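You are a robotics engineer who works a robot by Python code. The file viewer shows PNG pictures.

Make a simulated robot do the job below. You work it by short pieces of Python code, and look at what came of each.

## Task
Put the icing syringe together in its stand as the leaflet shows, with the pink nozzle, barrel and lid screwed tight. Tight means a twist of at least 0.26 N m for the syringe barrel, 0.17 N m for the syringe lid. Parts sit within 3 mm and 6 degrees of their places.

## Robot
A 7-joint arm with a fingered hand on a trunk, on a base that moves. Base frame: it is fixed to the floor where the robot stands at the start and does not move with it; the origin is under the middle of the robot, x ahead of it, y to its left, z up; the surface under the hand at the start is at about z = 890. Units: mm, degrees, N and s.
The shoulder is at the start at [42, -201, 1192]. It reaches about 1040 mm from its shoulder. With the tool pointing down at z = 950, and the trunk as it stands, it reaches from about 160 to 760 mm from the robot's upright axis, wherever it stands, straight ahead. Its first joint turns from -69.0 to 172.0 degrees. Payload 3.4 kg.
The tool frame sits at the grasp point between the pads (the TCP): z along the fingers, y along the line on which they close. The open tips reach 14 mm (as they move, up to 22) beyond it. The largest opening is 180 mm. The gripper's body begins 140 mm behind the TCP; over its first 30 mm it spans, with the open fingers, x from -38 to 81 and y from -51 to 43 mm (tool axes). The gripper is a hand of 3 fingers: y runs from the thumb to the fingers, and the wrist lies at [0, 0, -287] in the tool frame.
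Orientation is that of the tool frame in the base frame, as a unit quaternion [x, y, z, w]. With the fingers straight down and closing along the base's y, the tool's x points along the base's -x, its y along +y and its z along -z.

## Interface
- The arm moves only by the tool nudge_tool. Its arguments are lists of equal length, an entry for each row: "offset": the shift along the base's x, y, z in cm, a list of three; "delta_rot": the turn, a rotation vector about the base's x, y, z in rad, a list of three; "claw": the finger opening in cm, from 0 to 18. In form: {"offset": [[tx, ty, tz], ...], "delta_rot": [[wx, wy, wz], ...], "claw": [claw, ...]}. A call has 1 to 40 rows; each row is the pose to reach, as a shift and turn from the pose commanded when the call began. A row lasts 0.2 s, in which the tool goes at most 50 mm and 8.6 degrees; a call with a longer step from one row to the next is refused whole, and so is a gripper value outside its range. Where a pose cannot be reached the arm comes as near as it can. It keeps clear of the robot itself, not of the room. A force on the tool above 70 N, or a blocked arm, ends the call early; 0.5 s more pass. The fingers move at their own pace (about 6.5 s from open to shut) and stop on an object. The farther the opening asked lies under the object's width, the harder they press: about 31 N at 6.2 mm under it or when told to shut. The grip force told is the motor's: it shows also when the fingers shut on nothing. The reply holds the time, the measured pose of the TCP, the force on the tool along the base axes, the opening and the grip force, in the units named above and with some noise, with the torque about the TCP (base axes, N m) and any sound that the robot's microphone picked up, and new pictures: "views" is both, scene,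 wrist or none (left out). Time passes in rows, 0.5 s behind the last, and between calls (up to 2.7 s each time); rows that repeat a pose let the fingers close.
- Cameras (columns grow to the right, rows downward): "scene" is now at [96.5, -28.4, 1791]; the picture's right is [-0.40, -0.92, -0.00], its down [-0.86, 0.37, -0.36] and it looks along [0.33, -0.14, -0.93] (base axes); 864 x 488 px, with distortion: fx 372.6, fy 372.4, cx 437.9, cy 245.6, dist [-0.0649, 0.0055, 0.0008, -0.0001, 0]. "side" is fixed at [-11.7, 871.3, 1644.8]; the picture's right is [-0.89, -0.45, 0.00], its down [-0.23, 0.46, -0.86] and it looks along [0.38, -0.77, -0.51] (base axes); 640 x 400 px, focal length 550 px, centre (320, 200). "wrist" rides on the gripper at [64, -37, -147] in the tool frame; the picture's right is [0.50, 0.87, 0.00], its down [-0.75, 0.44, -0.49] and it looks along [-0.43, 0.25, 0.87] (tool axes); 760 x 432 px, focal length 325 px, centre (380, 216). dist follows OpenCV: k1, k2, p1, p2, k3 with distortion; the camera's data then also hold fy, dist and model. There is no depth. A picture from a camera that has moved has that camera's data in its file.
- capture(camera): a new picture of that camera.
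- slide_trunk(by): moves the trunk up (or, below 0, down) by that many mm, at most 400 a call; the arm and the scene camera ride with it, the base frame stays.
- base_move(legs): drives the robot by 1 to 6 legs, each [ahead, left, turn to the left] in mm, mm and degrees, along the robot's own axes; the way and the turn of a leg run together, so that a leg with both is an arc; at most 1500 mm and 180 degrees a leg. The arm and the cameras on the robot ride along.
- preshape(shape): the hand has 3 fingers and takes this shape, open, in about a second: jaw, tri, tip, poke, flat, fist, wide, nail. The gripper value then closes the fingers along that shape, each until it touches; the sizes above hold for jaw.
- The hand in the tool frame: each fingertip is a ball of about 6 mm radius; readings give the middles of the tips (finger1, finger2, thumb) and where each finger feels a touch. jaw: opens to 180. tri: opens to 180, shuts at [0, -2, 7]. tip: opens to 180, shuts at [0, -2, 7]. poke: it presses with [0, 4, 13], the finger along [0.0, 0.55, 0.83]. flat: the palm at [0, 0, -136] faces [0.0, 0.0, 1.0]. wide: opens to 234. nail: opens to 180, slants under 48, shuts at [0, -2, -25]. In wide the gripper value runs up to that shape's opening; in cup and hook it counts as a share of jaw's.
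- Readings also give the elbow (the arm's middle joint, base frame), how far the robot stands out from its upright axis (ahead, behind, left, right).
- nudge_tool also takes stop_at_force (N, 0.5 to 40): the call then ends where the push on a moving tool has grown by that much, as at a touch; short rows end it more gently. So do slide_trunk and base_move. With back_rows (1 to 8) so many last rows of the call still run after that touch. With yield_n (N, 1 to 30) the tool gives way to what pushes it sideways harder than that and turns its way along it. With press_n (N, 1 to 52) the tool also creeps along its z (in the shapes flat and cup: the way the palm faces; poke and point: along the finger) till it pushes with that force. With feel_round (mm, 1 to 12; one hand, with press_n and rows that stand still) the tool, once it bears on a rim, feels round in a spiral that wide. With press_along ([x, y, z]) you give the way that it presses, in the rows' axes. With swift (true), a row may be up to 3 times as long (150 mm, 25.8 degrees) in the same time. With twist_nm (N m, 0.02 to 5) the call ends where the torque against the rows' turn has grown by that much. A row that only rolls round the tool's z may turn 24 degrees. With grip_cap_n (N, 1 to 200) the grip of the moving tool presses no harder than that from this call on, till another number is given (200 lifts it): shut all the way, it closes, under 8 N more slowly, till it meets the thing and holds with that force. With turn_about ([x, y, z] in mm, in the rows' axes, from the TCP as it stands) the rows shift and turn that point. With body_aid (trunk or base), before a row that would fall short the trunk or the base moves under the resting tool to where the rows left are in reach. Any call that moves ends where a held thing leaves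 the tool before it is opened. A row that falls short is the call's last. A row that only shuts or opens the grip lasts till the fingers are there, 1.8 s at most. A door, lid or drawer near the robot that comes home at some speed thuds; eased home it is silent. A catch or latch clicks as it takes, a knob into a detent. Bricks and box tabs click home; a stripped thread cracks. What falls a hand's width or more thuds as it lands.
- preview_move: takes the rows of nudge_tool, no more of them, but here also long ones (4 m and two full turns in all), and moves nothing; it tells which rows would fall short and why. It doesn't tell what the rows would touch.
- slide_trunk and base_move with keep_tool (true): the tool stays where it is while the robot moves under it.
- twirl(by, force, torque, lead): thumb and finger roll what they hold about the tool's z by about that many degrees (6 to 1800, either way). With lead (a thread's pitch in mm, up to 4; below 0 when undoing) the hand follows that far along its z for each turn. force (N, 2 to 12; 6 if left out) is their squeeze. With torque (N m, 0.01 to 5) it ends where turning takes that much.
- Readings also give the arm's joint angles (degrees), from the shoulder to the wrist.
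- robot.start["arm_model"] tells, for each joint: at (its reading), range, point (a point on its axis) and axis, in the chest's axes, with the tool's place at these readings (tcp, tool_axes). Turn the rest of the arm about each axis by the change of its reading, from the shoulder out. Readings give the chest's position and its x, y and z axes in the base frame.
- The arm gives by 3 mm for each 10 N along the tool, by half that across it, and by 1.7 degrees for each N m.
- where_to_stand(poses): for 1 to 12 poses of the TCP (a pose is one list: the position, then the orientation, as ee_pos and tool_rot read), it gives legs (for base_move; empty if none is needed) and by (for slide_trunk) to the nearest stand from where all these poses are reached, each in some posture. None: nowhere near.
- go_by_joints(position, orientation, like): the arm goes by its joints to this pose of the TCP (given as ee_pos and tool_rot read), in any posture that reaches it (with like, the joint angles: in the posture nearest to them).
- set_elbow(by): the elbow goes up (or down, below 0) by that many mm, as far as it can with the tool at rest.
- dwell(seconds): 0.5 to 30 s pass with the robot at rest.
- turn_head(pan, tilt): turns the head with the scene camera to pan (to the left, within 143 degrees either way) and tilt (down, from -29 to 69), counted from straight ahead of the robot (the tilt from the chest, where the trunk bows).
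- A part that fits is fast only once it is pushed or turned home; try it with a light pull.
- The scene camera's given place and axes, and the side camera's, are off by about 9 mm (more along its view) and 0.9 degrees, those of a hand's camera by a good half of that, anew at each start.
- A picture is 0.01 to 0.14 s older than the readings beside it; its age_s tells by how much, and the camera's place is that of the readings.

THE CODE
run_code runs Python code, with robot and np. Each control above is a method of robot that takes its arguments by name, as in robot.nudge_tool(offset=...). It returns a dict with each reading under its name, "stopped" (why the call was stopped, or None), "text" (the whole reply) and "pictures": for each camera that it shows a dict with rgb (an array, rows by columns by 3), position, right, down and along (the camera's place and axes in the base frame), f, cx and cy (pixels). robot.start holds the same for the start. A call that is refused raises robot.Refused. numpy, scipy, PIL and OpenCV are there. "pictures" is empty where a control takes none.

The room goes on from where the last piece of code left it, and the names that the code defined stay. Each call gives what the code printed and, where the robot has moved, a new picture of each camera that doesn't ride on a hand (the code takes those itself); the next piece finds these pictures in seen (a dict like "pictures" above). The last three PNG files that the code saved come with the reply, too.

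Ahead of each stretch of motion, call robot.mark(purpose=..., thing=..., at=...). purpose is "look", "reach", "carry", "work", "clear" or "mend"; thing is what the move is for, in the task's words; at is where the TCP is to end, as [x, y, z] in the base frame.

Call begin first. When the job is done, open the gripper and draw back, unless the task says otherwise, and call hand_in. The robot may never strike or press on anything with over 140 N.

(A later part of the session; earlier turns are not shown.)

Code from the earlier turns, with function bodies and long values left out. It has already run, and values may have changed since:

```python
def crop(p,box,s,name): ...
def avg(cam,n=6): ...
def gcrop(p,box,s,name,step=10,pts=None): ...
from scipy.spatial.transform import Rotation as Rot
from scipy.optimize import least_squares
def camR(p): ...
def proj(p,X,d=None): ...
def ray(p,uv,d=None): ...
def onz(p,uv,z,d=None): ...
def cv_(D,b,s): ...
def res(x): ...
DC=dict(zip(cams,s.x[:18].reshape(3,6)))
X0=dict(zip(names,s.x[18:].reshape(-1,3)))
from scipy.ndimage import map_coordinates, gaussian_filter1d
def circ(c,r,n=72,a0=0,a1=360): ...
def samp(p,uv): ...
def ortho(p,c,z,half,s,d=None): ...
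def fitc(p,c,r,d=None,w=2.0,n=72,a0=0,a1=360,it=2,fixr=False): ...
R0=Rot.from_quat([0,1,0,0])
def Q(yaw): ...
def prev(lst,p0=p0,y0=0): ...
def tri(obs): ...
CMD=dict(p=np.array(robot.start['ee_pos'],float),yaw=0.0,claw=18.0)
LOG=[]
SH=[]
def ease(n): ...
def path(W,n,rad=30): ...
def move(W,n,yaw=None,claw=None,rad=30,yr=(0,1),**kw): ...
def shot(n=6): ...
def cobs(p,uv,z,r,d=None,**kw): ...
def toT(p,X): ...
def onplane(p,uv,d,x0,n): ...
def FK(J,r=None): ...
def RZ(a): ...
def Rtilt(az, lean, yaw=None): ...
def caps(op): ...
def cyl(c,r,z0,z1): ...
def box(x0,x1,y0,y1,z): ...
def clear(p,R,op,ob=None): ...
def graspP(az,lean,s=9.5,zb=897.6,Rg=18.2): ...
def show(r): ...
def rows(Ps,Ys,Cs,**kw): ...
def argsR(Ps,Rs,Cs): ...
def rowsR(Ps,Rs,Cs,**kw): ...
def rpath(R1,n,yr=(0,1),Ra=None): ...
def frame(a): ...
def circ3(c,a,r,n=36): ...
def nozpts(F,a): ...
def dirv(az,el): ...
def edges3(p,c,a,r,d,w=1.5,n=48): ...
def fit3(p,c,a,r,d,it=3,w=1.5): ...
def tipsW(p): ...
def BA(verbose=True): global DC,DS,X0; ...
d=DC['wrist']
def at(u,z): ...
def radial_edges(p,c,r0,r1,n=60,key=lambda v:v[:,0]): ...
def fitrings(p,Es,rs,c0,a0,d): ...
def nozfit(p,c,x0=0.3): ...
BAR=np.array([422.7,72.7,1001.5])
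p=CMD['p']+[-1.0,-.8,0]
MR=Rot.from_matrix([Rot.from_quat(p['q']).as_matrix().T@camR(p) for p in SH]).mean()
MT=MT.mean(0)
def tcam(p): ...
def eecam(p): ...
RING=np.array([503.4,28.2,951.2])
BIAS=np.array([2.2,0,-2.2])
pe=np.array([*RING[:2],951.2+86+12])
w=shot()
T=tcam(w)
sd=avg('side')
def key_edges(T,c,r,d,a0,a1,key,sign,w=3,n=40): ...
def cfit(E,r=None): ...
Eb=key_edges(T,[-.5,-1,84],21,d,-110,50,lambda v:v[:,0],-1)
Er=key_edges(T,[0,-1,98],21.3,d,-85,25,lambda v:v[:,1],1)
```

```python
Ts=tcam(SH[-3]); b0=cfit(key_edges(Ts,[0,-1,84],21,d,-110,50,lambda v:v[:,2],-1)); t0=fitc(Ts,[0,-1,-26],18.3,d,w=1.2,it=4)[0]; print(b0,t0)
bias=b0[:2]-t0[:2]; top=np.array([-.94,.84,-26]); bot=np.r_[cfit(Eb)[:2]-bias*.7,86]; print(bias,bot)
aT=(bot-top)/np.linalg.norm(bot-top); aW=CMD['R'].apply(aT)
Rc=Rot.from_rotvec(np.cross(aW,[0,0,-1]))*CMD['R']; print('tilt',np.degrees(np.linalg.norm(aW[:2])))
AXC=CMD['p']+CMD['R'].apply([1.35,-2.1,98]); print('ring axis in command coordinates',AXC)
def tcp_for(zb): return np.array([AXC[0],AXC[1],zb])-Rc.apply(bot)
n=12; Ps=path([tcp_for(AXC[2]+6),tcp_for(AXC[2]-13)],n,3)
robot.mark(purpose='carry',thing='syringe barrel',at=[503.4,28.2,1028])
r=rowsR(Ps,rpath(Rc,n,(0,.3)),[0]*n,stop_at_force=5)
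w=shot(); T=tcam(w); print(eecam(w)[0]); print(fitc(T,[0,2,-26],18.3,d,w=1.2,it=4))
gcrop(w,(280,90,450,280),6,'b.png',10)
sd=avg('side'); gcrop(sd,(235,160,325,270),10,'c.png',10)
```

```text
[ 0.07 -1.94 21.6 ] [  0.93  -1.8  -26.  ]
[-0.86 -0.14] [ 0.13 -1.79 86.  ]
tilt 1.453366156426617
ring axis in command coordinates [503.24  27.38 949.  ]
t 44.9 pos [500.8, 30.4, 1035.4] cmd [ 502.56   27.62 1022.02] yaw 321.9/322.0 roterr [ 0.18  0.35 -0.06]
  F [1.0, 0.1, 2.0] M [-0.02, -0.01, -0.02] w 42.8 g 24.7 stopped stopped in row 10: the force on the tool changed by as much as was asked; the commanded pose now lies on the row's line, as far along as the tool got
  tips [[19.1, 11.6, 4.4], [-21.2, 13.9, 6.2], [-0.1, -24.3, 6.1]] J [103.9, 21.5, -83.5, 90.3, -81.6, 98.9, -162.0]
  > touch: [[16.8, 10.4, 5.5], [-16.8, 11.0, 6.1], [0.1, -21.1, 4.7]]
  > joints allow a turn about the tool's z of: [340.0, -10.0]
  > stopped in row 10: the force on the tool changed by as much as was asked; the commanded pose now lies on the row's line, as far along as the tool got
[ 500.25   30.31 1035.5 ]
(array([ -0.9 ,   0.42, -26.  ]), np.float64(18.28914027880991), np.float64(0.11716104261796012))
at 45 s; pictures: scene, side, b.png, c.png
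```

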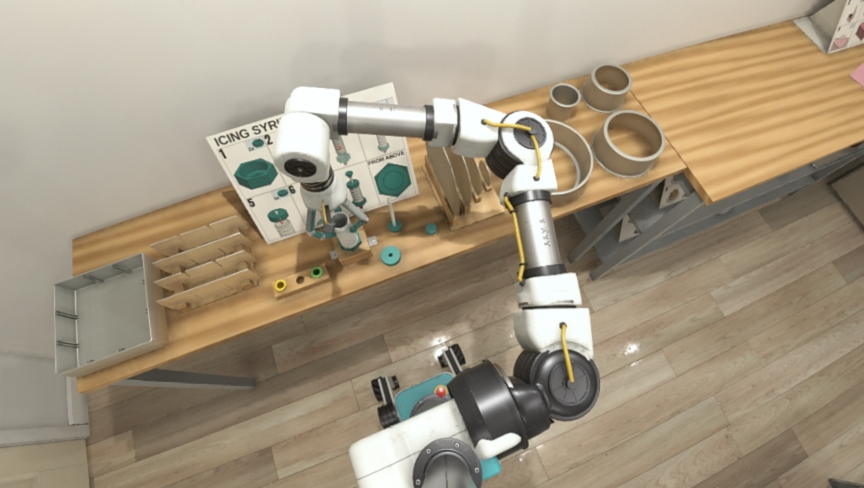

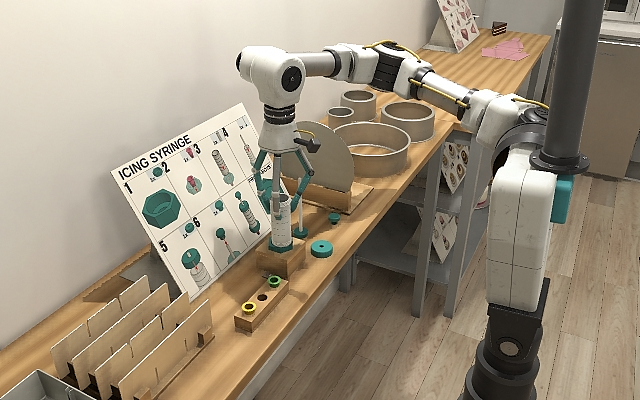

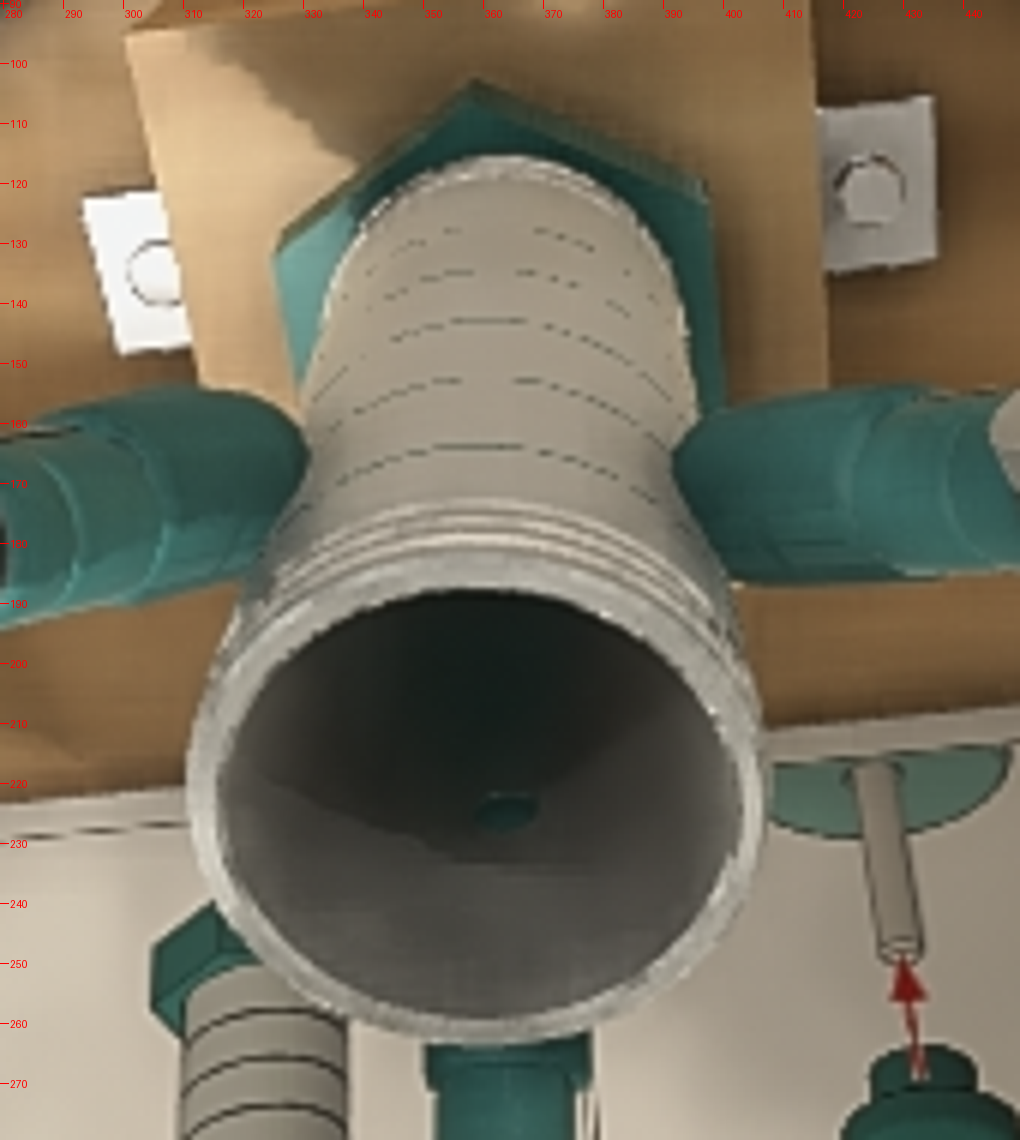

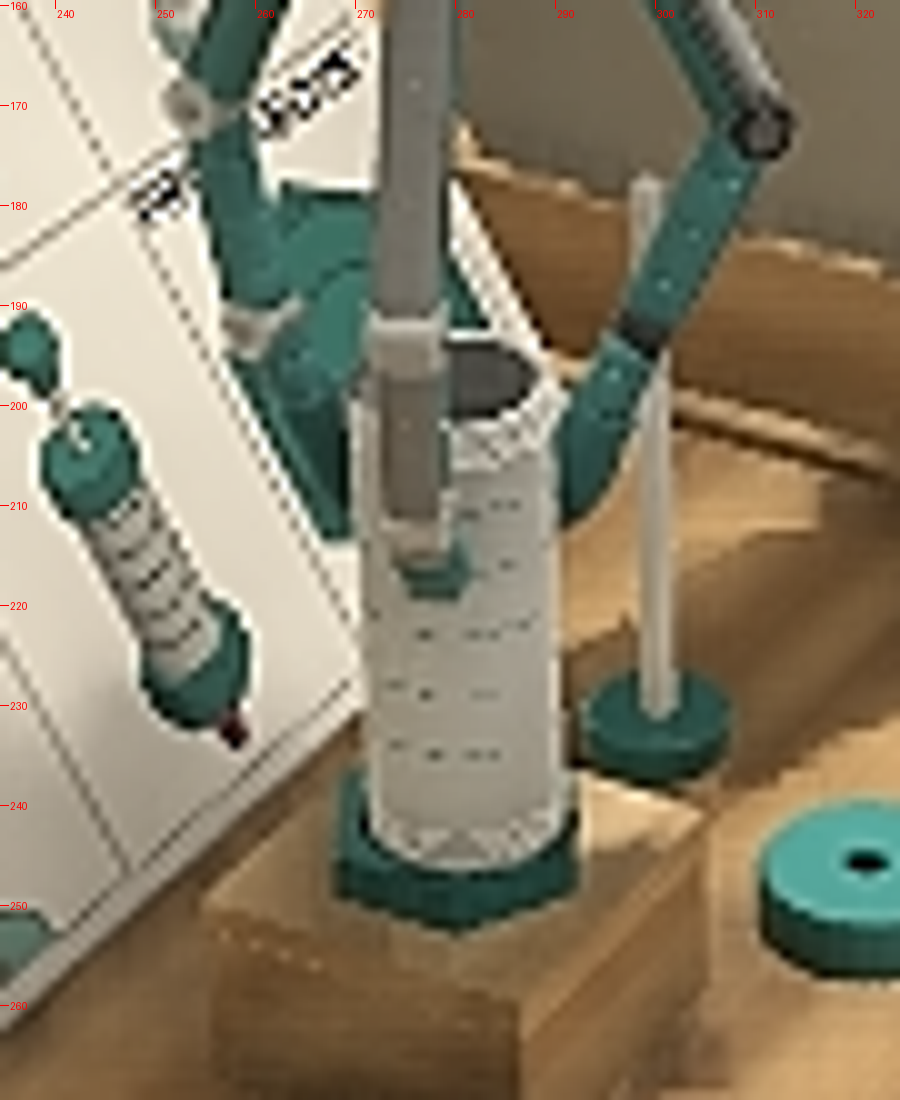

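```python
print(LOG[-1]['text'])
for r_ in LOG: print(r_['t'],r_['chest position'],r_['trunk travel left (down, up)'],r_['robot x, y, heading'])
H=cv_(dict(hN=(475,90),hNR=(274,258),hNL=(710,199)),(280,90),6)
Rw=Rot.from_quat(w['q'])
for z in (84,86):
    h={k:onz(T,v,z,d)[0] for k,v in H.items()}; c=h['hNR']+h['hNL']-h['hN']; m=(h['hNR']+h['hNL'])/2; u=(m-h['hN']);u/=np.linalg.norm(u)
    print(z,c,(m+u*15.1+h['hN']+u*30.2)/2,np.linalg.norm(h['hNR']-h['hNL']))
print(cfit(key_edges(T,[-.5,-1,84],21,d,-110,50,lambda v:v[:,0],-1)))
print('ring by readings',toT(w,RING))
print('tab',onz(T,cv_(dict(a=(938,259)),(280,90),6)['a'],toT(w,X0['tab'])[2],d),'pred',toT(w,X0['tab']))
print('sNR',onz(T,cv_(dict(a=(124,38)),(280,90),6)['a'],toT(w,X0['sNR'])[2],d),'pred',toT(w,X0['sNR']))
gcrop(sd,(255,185,305,260),14,'c.png',10,pts=np.r_[proj(sd,circ(RING,20.8),DC['side']),proj(sd,circ(RING+[0,0,111.5],20.8),DC['side'])])
```

```text
t: 44.9
ee_pos: [500.8, 30.4, 1035.4]
tool_rot: [0.326, 0.945, 0.01, 0.005]
ft_force: [1.0, 0.1, 2.0]
moment: [-0.02, -0.01, -0.02]
width: 42.8
grip_force: 24.7
shape: jaw
fingertips: [[19.1, 11.6, 4.4], [-21.2, 13.9, 6.2], [-0.1, -24.3, 6.1]]
touch: [[16.8, 10.4, 5.5], [-16.8, 11.0, 6.1], [0.1, -21.1, 4.7]]
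joint angles: [103.9, 21.5, -83.5, 90.3, -81.6, 98.9, -162.0]
elbow: [406.1, -313.1, 1258.3]
joints allow a turn about the tool's z of: [340.0, -10.0]
trunk travel left (down, up): [-300.0, 243.0]
robot x, y, heading: [0.4, -2.5, 0.3]
stands out: [607.0, 256.0, 239.0, 387.0]
chest position: [25.7, -3.7, 1192.9]
chest axes: [[0.9971, 0.0002, -0.0759], [0.0, 1.0, 0.0027], [0.0759, -0.0027, 0.9971]]
head pan, tilt: [-23.5, 68.8]
stopped in row 10: the force on the tool changed by as much as was asked; the commanded pose now lies on the row's line, as far along as the tool got
5.7 [26.9, -2.4, 1191.8] [-299.0, 243.0] [0.5, -2.5, 0.3]
7.7 [27.0, -2.4, 1191.7] [-299.0, 243.0] [0.5, -2.5, 0.3]
11.3 [26.6, -3.1, 1192.5] [-299.0, 243.0] [0.5, -2.5, 0.3]
13.3 [26.6, -3.0, 1192.4] [-299.0, 243.0] [0.5, -2.5, 0.3]
15.8 [26.4, -3.0, 1192.4] [-299.0, 243.0] [0.5, -2.5, 0.3]
18.2 [26.5, -3.2, 1192.4] [-299.0, 243.0] [0.5, -2.5, 0.3]
23.9 [26.1, -2.7, 1193.7] [-299.0, 243.0] [0.5, -2.5, 0.3]
26.8 [26.1, -2.8, 1193.7] [-299.0, 243.0] [0.5, -2.5, 0.3]
27.8 [26.2, -2.7, 1193.7] [-299.0, 243.0] [0.5, -2.5, 0.3]
29.7 [26.0, -3.1, 1193.7] [-299.0, 243.0] [0.5, -2.5, 0.3]
32.0 [25.8, -4.4, 1190.9] [-299.0, 243.0] [0.5, -2.5, 0.3]
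35.4 [25.8, -3.2, 1193.4] [-299.0, 243.0] [0.5, -2.5, 0.3]
37.4 [25.7, -3.2, 1193.4] [-299.0, 243.0] [0.5, -2.5, 0.3]
38.9 [25.8, -3.2, 1193.4] [-299.0, 243.0] [0.5, -2.5, 0.3]
42.5 [26.2, -3.6, 1192.9] [-299.0, 243.0] [0.5, -2.5, 0.3]
44.9 [25.7, -3.7, 1192.9] [-300.0, 243.0] [0.4, -2.5, 0.3]
84 [-2.55 -1.01 84.  ] [-1.69 -1.61 84.  ] 52.07372098497845
86 [-3.14 -0.77 86.  ] [-2.11 -1.49 86.  ] 52.523765005035905
[-0.44 -2.23 21.73]
ring by readings [-3.16 -2.   84.19]
tab [[ 25.77  54.74 142.7 ]] pred [ 24.14  52.7  142.7 ]
sNR [[  5.81 -57.26  94.9 ]] pred [  4.94 -58.6   94.9 ]
at 45 s; pictures: c.png
```

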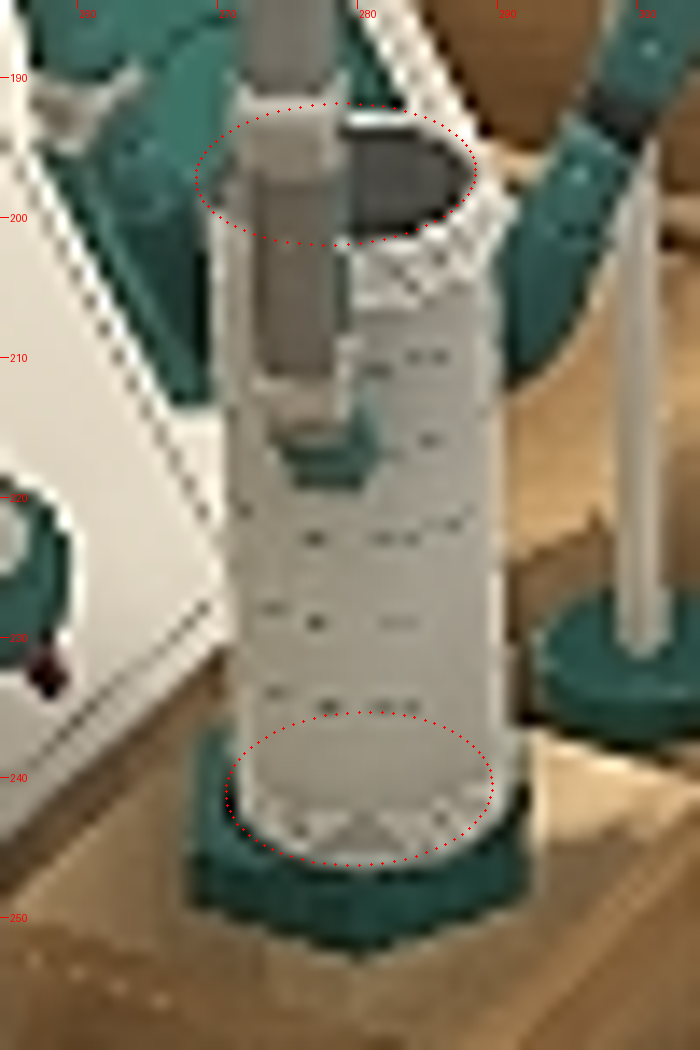

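```python
def resync(p=None):
    CMD['p']=np.array(LOG[-1]['ee_pos'],float) if p is None else np.array(p,float)
resync([500.5,30.3,1035.4]); p=CMD['p'].copy(); s=np.array([2.2,-.6,0])
robot.mark(purpose='carry',thing='syringe barrel',at=[503.0,29,1028])
Ps=[p+s*.3+[0,0,1.5],p+s+[0,0,2],p+s+[0,0,1]]+[p+s-[0,0,z] for z in (1,3,5,7,9,11,13)]
r=rows(Ps,[322]*len(Ps),[0]*len(Ps),stop_at_force=5)
w=shot(); T=tcam(w); print(eecam(w)[0]); print(fitc(T,[0,2,-26],18.3,d,w=1.2,it=4),cfit(key_edges(T,[-.5,-1,84],21,d,-110,50,lambda v:v[:,0],-1)))
gcrop(w,(280,90,450,280),6,'b.png',10)
sd=avg('side'); gcrop(sd,(255,185,305,260),14,'c.png',10,pts=np.r_[proj(sd,circ(RING,20.8),DC['side']),proj(sd,circ([*RING[:2],w['ee'][2]+26],20.8),DC['side'])])
```

```text
t 47.6 pos [503.5, 28.7, 1026.5] cmd [ 502.7   29.7 1022.4] yaw 322.1/322.0 roterr [0.17 0.35 0.08]
  F [0.1, 1.0, 0.7] M [0.0, 0.06, 0.0] w 42.9 g 24.9 stopped stopped in row 10: the force on the tool changed by as much as was asked; the commanded pose now lies on the row's line, as far along as the tool got
  tips [[19.1, 11.6, 4.4], [-20.7, 12.1, 4.6], [-0.1, -23.7, 5.6]] J [103.1, 21.8, -83.7, 90.4, -82.3, 98.4, -162.5]
  > touch: [[16.4, 9.8, 5.4], [-17.4, 10.1, 5.3], [-0.3, -20.3, 6.1]]
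  > joints allow a turn about the tool's z of: [340.0, -10.0]
  > stopped in row 10: the force on the tool changed by as much as was asked; the commanded pose now lies on the row's line, as far along as the tool got
[ 503.44   27.15 1026.25]
(array([ -0.26,   1.13, -26.  ]), np.float64(19.596728408620734), np.float64(0.7406765775717368)) [-2.01 -0.66 22.18]
at 48 s; pictures: scene, side, b.png, c.png
```

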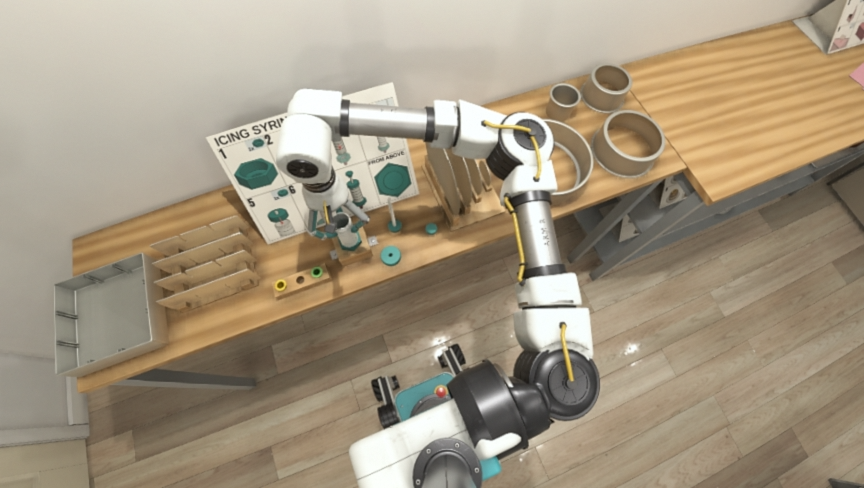

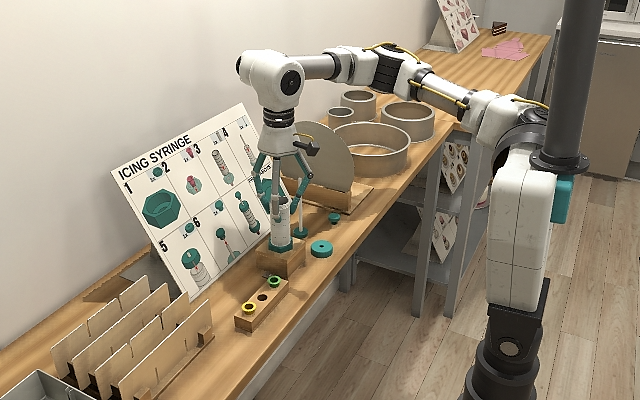

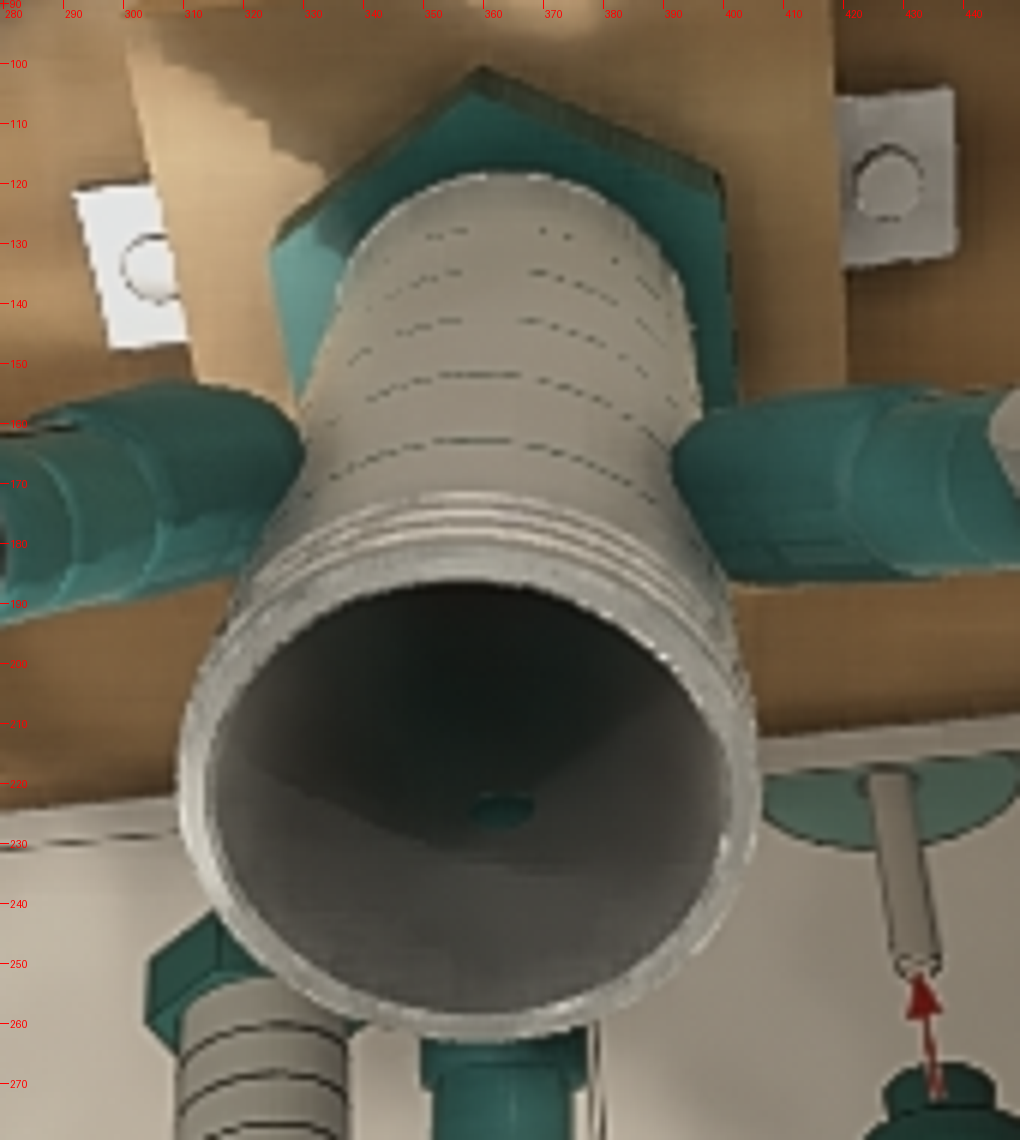

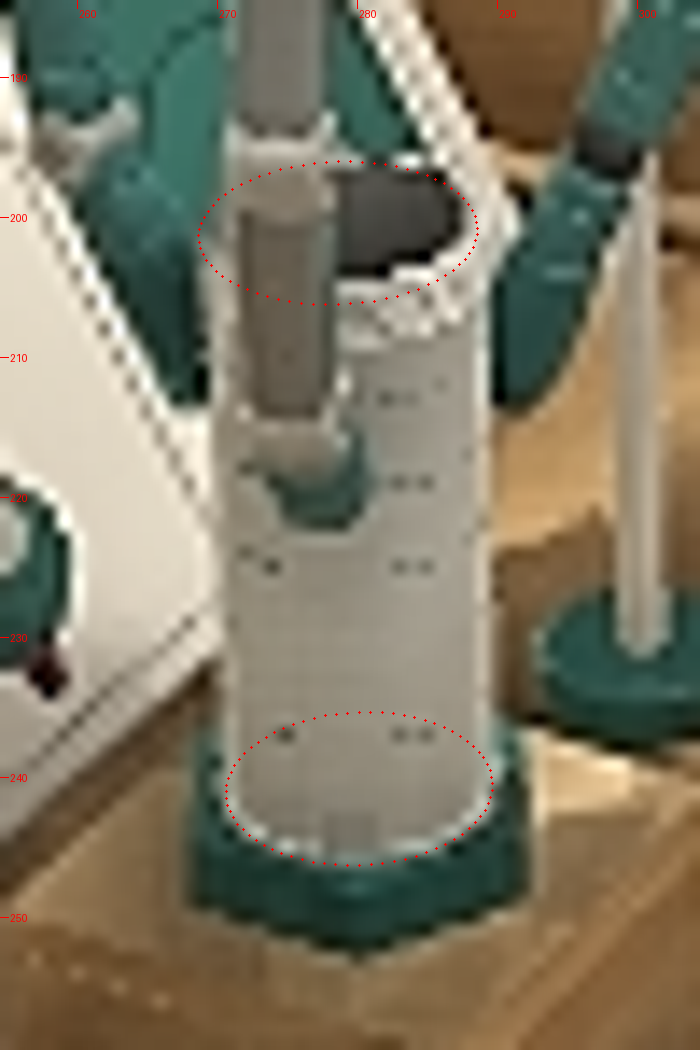

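```python
resync([503.5,28.2,1026.4])
def turn(deg,step,**kw):
    n=int(np.ceil(abs(deg)/step)); y0=CMD['yaw']; Rb=CMD['R']
    r=rows([CMD['p']]*n,y0+deg*np.arange(1,n+1)/n,[CMD['claw']]*n,**kw)
    if r['stopped']:
        M=Rot.from_quat(r['tool_rot']).as_matrix(); y=np.degrees(np.arctan2(-M[0,1],M[1,1])); y+=360*round((y0+deg/2-y)/360)
        CMD['yaw']=y; CMD['R']=RZ(y-y0)*Rb
    CMD['p'][2]=r['ee_pos'][2]; return r
robot.mark(purpose='work',thing='syringe barrel',at=[503.5,28.2,1023])
r=turn(-200,8,press_n=5,twist_nm=0.15)
w=shot(); gcrop(w,(280,90,450,280),5,'b.png',10)
sd=avg('side'); gcrop(sd,(255,185,305,260),12,'c.png',10,pts=np.r_[proj(sd,circ(RING,20.8),DC['side']),proj(sd,circ([*RING[:2],w['ee'][2]+26],20.8),DC['side'])])
```

```text
t 53.2 pos [503.5, 24.9, 1024.3] cmd [ 503.5   28.2 1026.4] yaw 122.4/122.0 roterr [ 0.31 -0.15  0.35]
  F [0.4, 0.1, 2.8] M [0.04, -0.11, 0.01] w 42.9 g 24.7 stopped None
  tips [[20.0, 11.0, 4.7], [-20.7, 12.1, 4.6], [-0.1, -24.9, 5.5]] J [107.9, 21.1, -91.1, 88.1, -76.4, 94.8, 35.0]
  > touch: [[17.3, 9.5, 5.1], [-19.4, 9.5, 5.3], [-0.3, -21.5, 5.8]]
  > joints allow a turn about the tool's z of: [140.0, -200.0]
at 53 s; pictures: scene, side, b.png, c.png
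```

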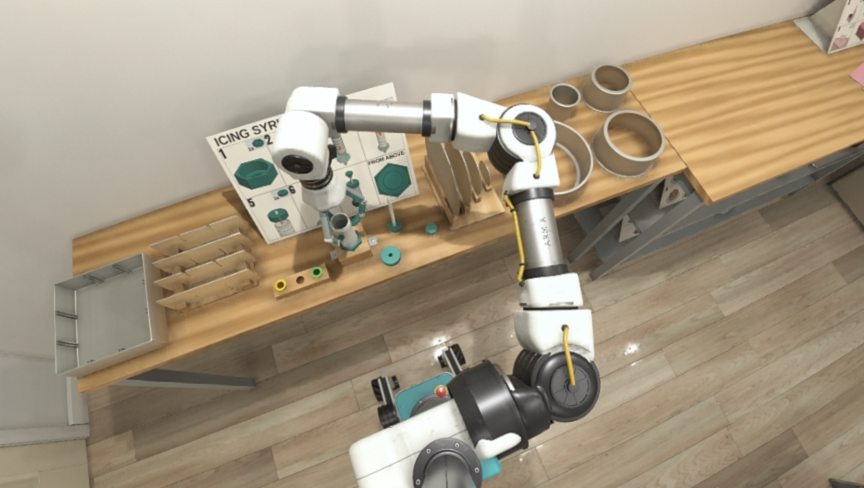

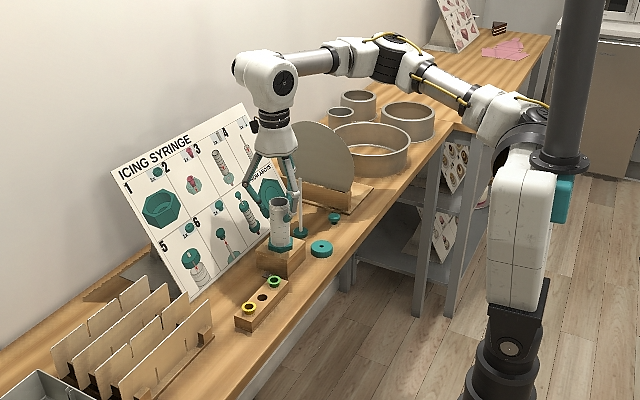

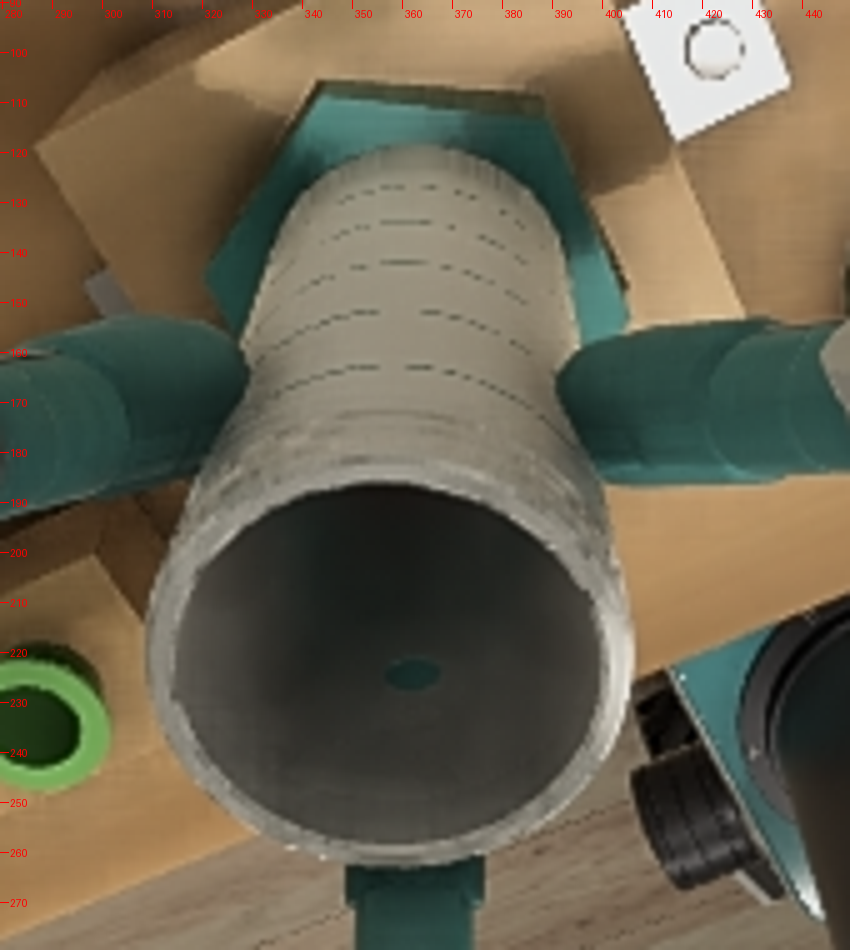

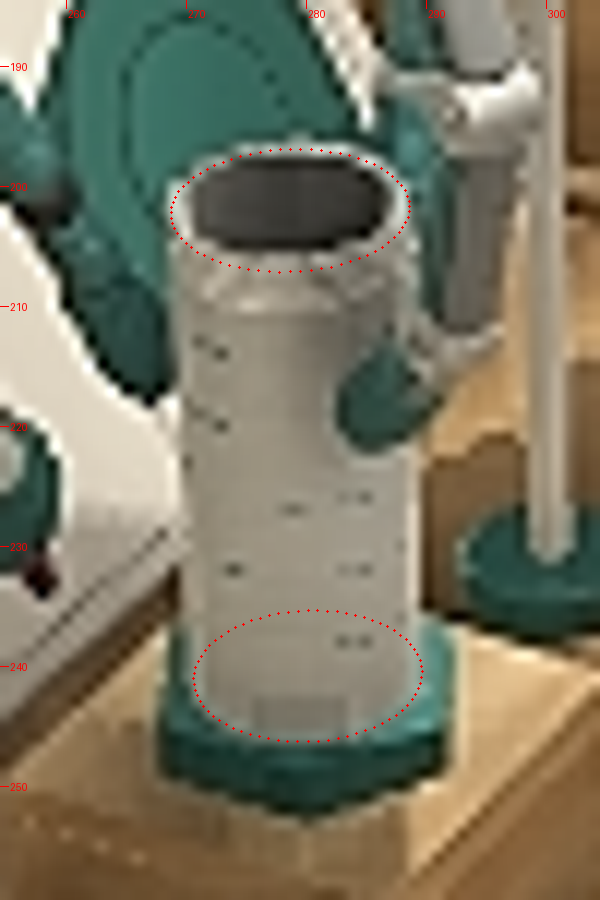

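```python
def turn(deg,step,shift=(0,0,0),**kw):
    n=int(np.ceil(abs(deg)/step)); y0=CMD['yaw']; Rb=CMD['R']
    r=rows([CMD['p']+np.array(shift)*min(1,(k+1)/min(n,4)) for k in range(n)],y0+deg*np.arange(1,n+1)/n,[CMD['claw']]*n,**kw)
    if r['stopped']:
        M=Rot.from_quat(r['tool_rot']).as_matrix(); y=np.degrees(np.arctan2(-M[0,1],M[1,1])); y+=360*round((y0+deg/2-y)/360)
        CMD['yaw']=y; CMD['R']=RZ(y-y0)*Rb
    CMD['p'][2]=r['ee_pos'][2]; return r
print(eecam(w)[0])
robot.mark(purpose='work',thing='syringe barrel',at=[503.5,28.2,1022.5])
r=turn(-128,6,shift=(0,1.5,0),press_n=5,twist_nm=0.15)
w=shot(); print(eecam(w)[0]); gcrop(w,(280,90,450,280),5,'b.png',10)
sd=avg('side'); gcrop(sd,(255,185,305,260),12,'c.png',10,pts=np.r_[proj(sd,circ(RING,20.8),DC['side']),proj(sd,circ([*RING[:2],w['ee'][2]+26],20.8),DC['side'])])
```

```text
[ 503.78   26.29 1024.66]
t 58.2 pos [504.6, 28.0, 1023.7] cmd [ 503.5   29.7 1024.3] yaw 354.0/-6.0 roterr [-0.28  0.18  0.04]
  F [-0.8, 0.4, 3.5] M [-0.09, 0.02, 0.06] w 43.1 g 24.7 stopped None
  tips [[20.0, 11.0, 4.7], [-20.7, 12.1, 4.6], [-0.1, -24.9, 5.5]] J [114.0, 21.9, -99.1, 90.5, -71.9, 87.3, 162.8]
  > touch: [[17.2, 10.4, 5.0], [-17.8, 10.8, 5.1], [-0.4, -21.6, 5.9]]
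  > joints allow a turn about the tool's z of: [10.0, -330.0]
[ 503.23   28.15 1023.69]
at 58 s; pictures: scene, side, b.png, c.png
```

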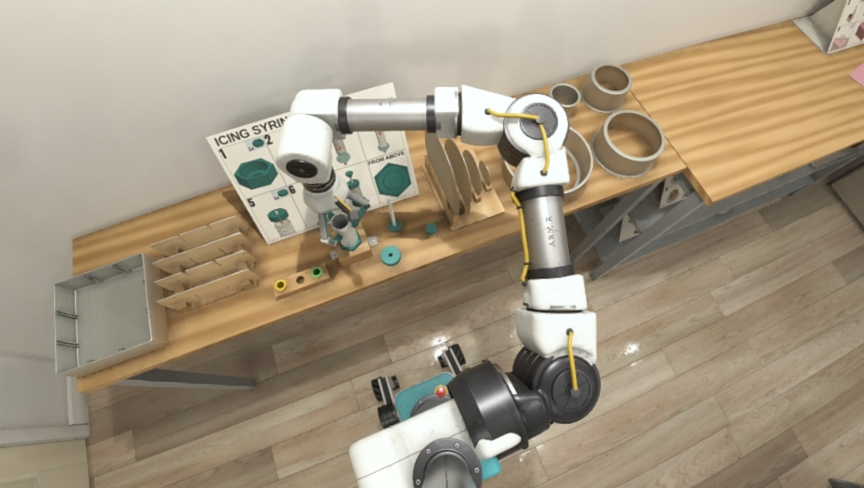

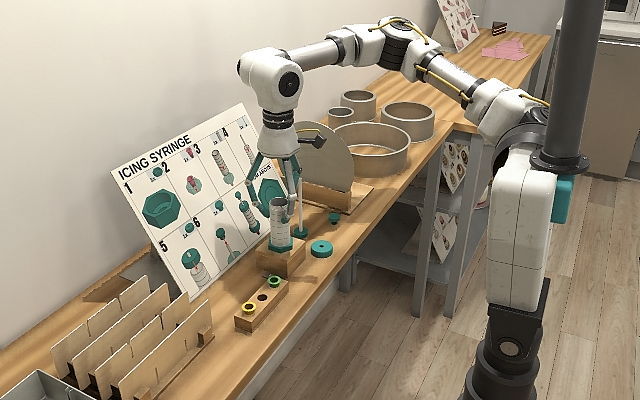

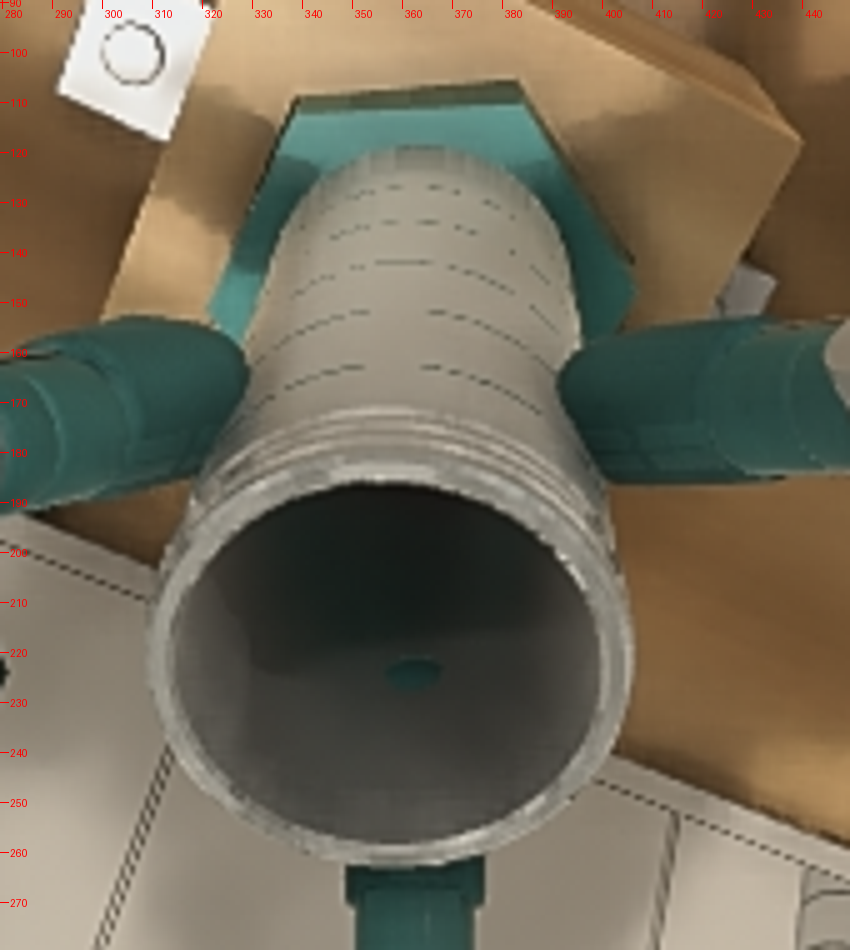

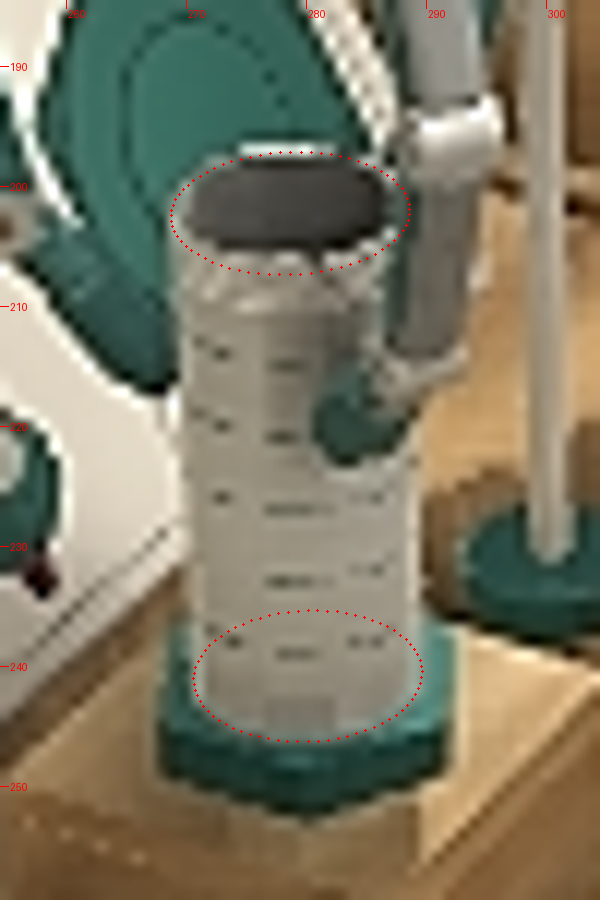

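```python
robot.mark(purpose='reach',thing='syringe barrel',at=[503.5,28.2,1024])
p=CMD['p']+[0,0,1.0]; R1=RZ(-6)*R0
r=rowsR([p]*3,rpath(R1,3,(0.34,1)),[6.0]*3)
n=17; t=np.arange(1,n+1)/n; e=.6*t+.4*(.5-.5*np.cos(np.pi*t))
r=rows([p]*n,-6+300*e,[6.0]*n)
w=shot(); T=tcam(w); print(eecam(w)[0])
def innerfit(T,z,r=18.3,sign=1,key=lambda v:v[:,0],c=(0,0),w=3):
    x=cfit(key_edges(T,[c[0],c[1],z],r,d,0,355,key,sign,w=w,n=72)); x=cfit(key_edges(T,[x[0],x[1],z],x[2],d,0,355,key,sign,w=1,n=72)); return x
print(innerfit(T,-26))
gcrop(w,(280,90,450,280),5,'b.png',10,pts=proj(T,circ([0,0,-26],18.3),d))
```

```text
t 61.0 pos [503.8, 28.6, 1022.7] cmd [ 503.5   29.7 1024.7] yaw 354.0/-6.0 roterr [0.13 0.22 0.04]
  F [0.2, 0.1, 0.0] M [0.04, -0.03, -0.02] w 61.1 g 0.1 stopped None
  tips [[31.6, 18.0, 6.3], [-30.8, 18.3, 6.2], [0.6, -35.8, 6.6]] J [114.0, 20.9, -99.5, 89.5, -71.5, 88.2, 162.8]
  > joints allow a turn about the tool's z of: [10.0, -330.0]
t 65.0 pos [505.0, 27.7, 1022.3] cmd [ 503.5   29.7 1024.7] yaw 294.1/294.0 roterr [0.03 0.25 0.08]
  F [0.6, -0.4, -1.7] M [0.01, 0.03, 0.01] w 61.2 g 0.3 stopped None
  tips [[31.6, 18.0, 6.3], [-30.8, 18.3, 6.2], [0.6, -35.8, 6.6]] J [101.1, 20.8, -82.3, 89.0, -83.5, 100.3, -134.9]
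  > joints allow a turn about the tool's z of: [310.0, -30.0]
[ 504.28   27.42 1022.63]
[-0.14  0.74 18.69]
at 65 s; pictures: scene, side, b.png
```

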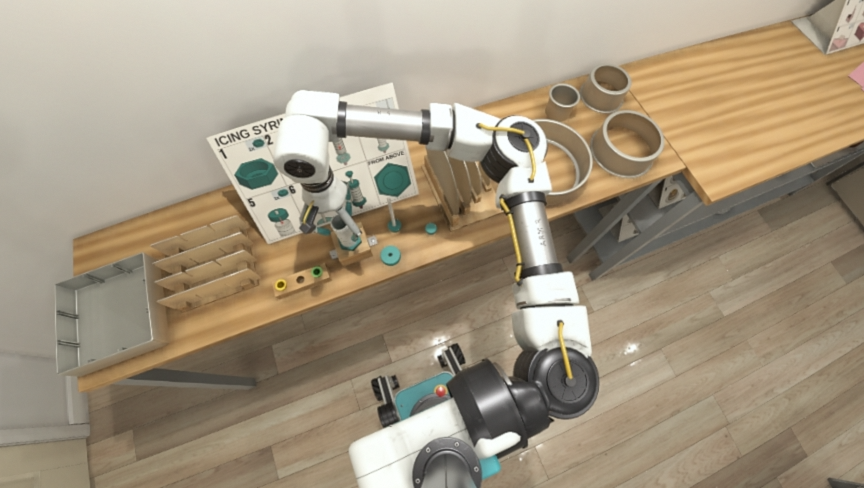

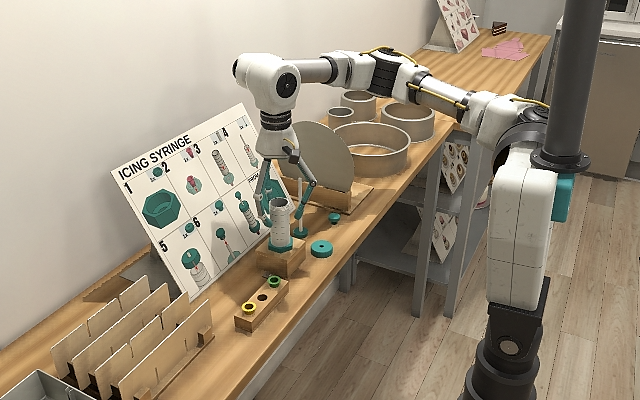

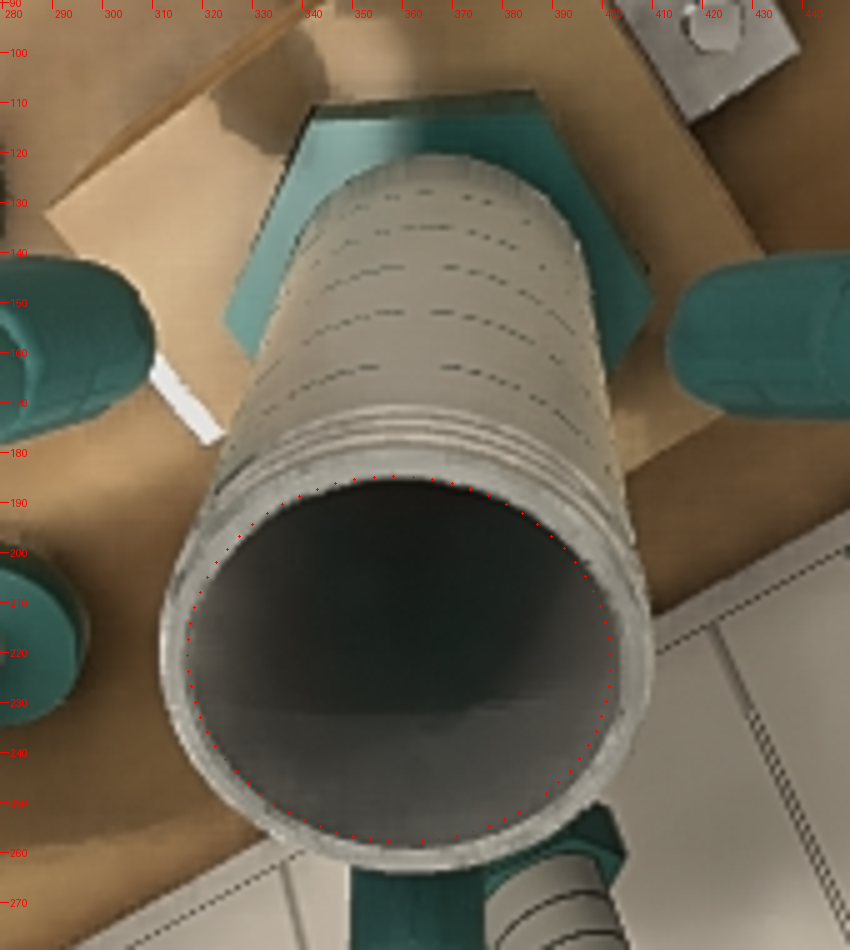

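```python
robot.mark(purpose='work',thing='syringe barrel',at=[503.5,28.2,1021])
p=CMD['p']+[-.3,.5,0]
r=rows([p]*3,[294]*3,[4.6,0,0],grip_cap_n=25)
CMD['p'][2]=r['ee_pos'][2]
r=turn(-200,5,press_n=4,twist_nm=0.16)
w=shot(); print(eecam(w)[0]); gcrop(w,(280,90,450,280),5,'b.png',10)
```

```text
t 66.7 pos [503.5, 27.8, 1020.7] cmd [ 503.2   30.2 1024.7] yaw 294.1/294.0 roterr [0.06 0.1  0.08]
  F [1.0, 0.4, 0.7] M [0.04, -0.06, 0.02] w 39.8 g 24.9 stopped None
  tips [[21.9, 12.1, 7.3], [-21.2, 12.3, 6.0], [-0.4, -20.8, 5.3]] J [101.0, 20.7, -82.3, 89.1, -83.6, 100.3, -134.8]
  > mean force: [-0.23, -0.13, -0.03]
  > touch: [[19.2, 10.2, 7.2], [-18.2, 12.7, 5.8], [0.2, -17.4, 5.5]]
  > joints allow a turn about the tool's z of: [310.0, -30.0]
t 75.3 pos [503.2, 28.0, 1019.3] cmd [ 503.2   30.2 1020.7] yaw 94.0/94.0 roterr [ 0.24  0.09 -0.03]
  F [2.2, -0.4, 1.9] M [0.0, -0.02, 0.04] w 39.8 g 25.5 stopped None
  tips [[20.1, 13.0, 6.5], [-21.1, 11.8, 5.9], [0.0, -23.4, 5.8]] J [104.9, 21.4, -88.1, 89.5, -79.9, 95.8, 64.8]
  > touch: [[17.7, 10.8, 5.7], [-19.1, 10.3, 5.8], [0.1, -20.0, 6.4]]
  > joints allow a turn about the tool's z of: [110.0, -230.0]
[ 504.     28.37 1019.59]
at 75 s; pictures: scene, side, b.png
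```

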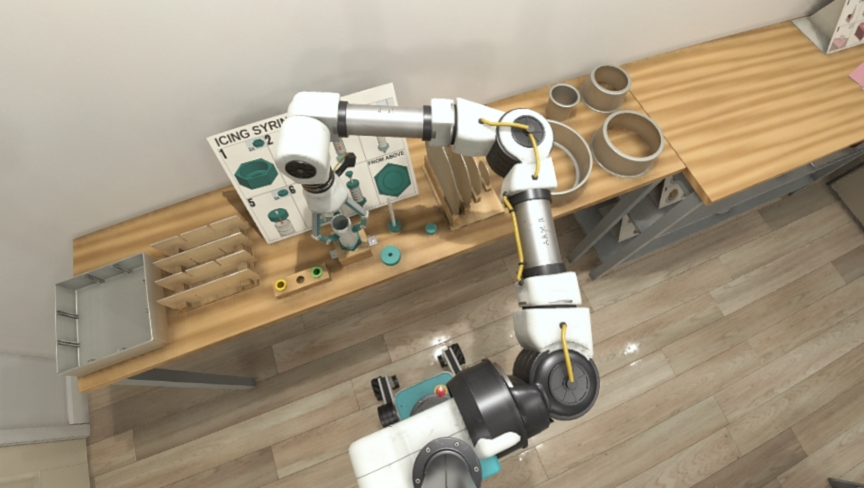

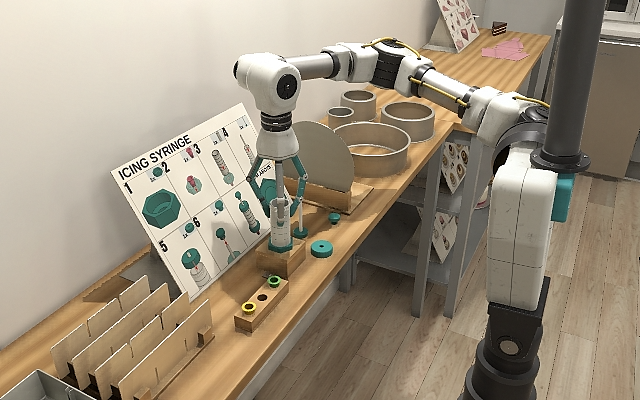

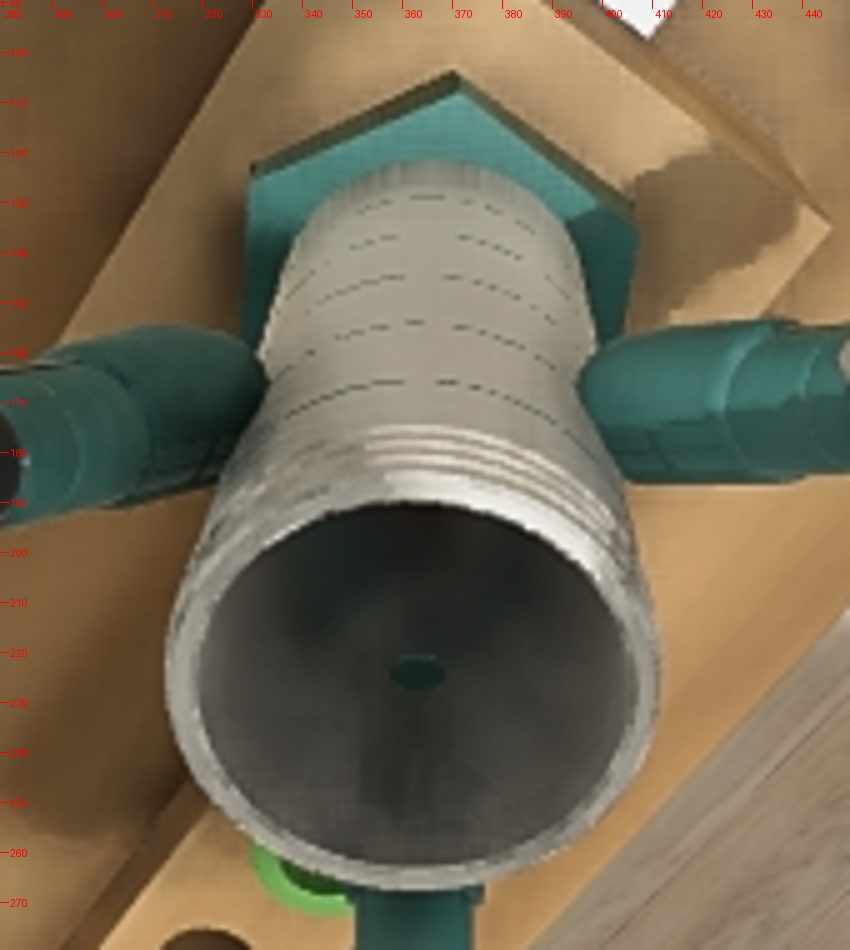

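```python
robot.mark(purpose='work',thing='syringe barrel',at=[503.5,28.2,1018.5])
r=turn(-100,5,shift=(.5,0,0),press_n=4,twist_nm=0.16)
w=shot(); print(eecam(w)[0]); gcrop(w,(280,90,450,280),5,'b.png',10)
```

```text
t 79.9 pos [503.1, 28.1, 1017.5] cmd [ 503.7   30.2 1019.3] yaw 354.3/-6.0 roterr [0.12 0.11 0.27]
  F [0.4, -1.1, 4.4] M [-0.06, 0.0, 0.09] w 40.6 g 24.5 stopped None
  tips [[20.7, 12.2, 5.8], [-21.2, 10.8, 5.5], [0.7, -24.3, 6.8]] J [108.3, 21.3, -93.0, 89.4, -76.8, 92.4, 163.8]
  > touch: [[18.5, 10.2, 6.2], [-18.2, 9.1, 4.8], [0.4, -21.0, 6.1]]
  > joints allow a turn about the tool's z of: [10.0, -330.0]
[ 505.35   28.23 1017.05]
at 80 s; pictures: scene, side, b.png
```

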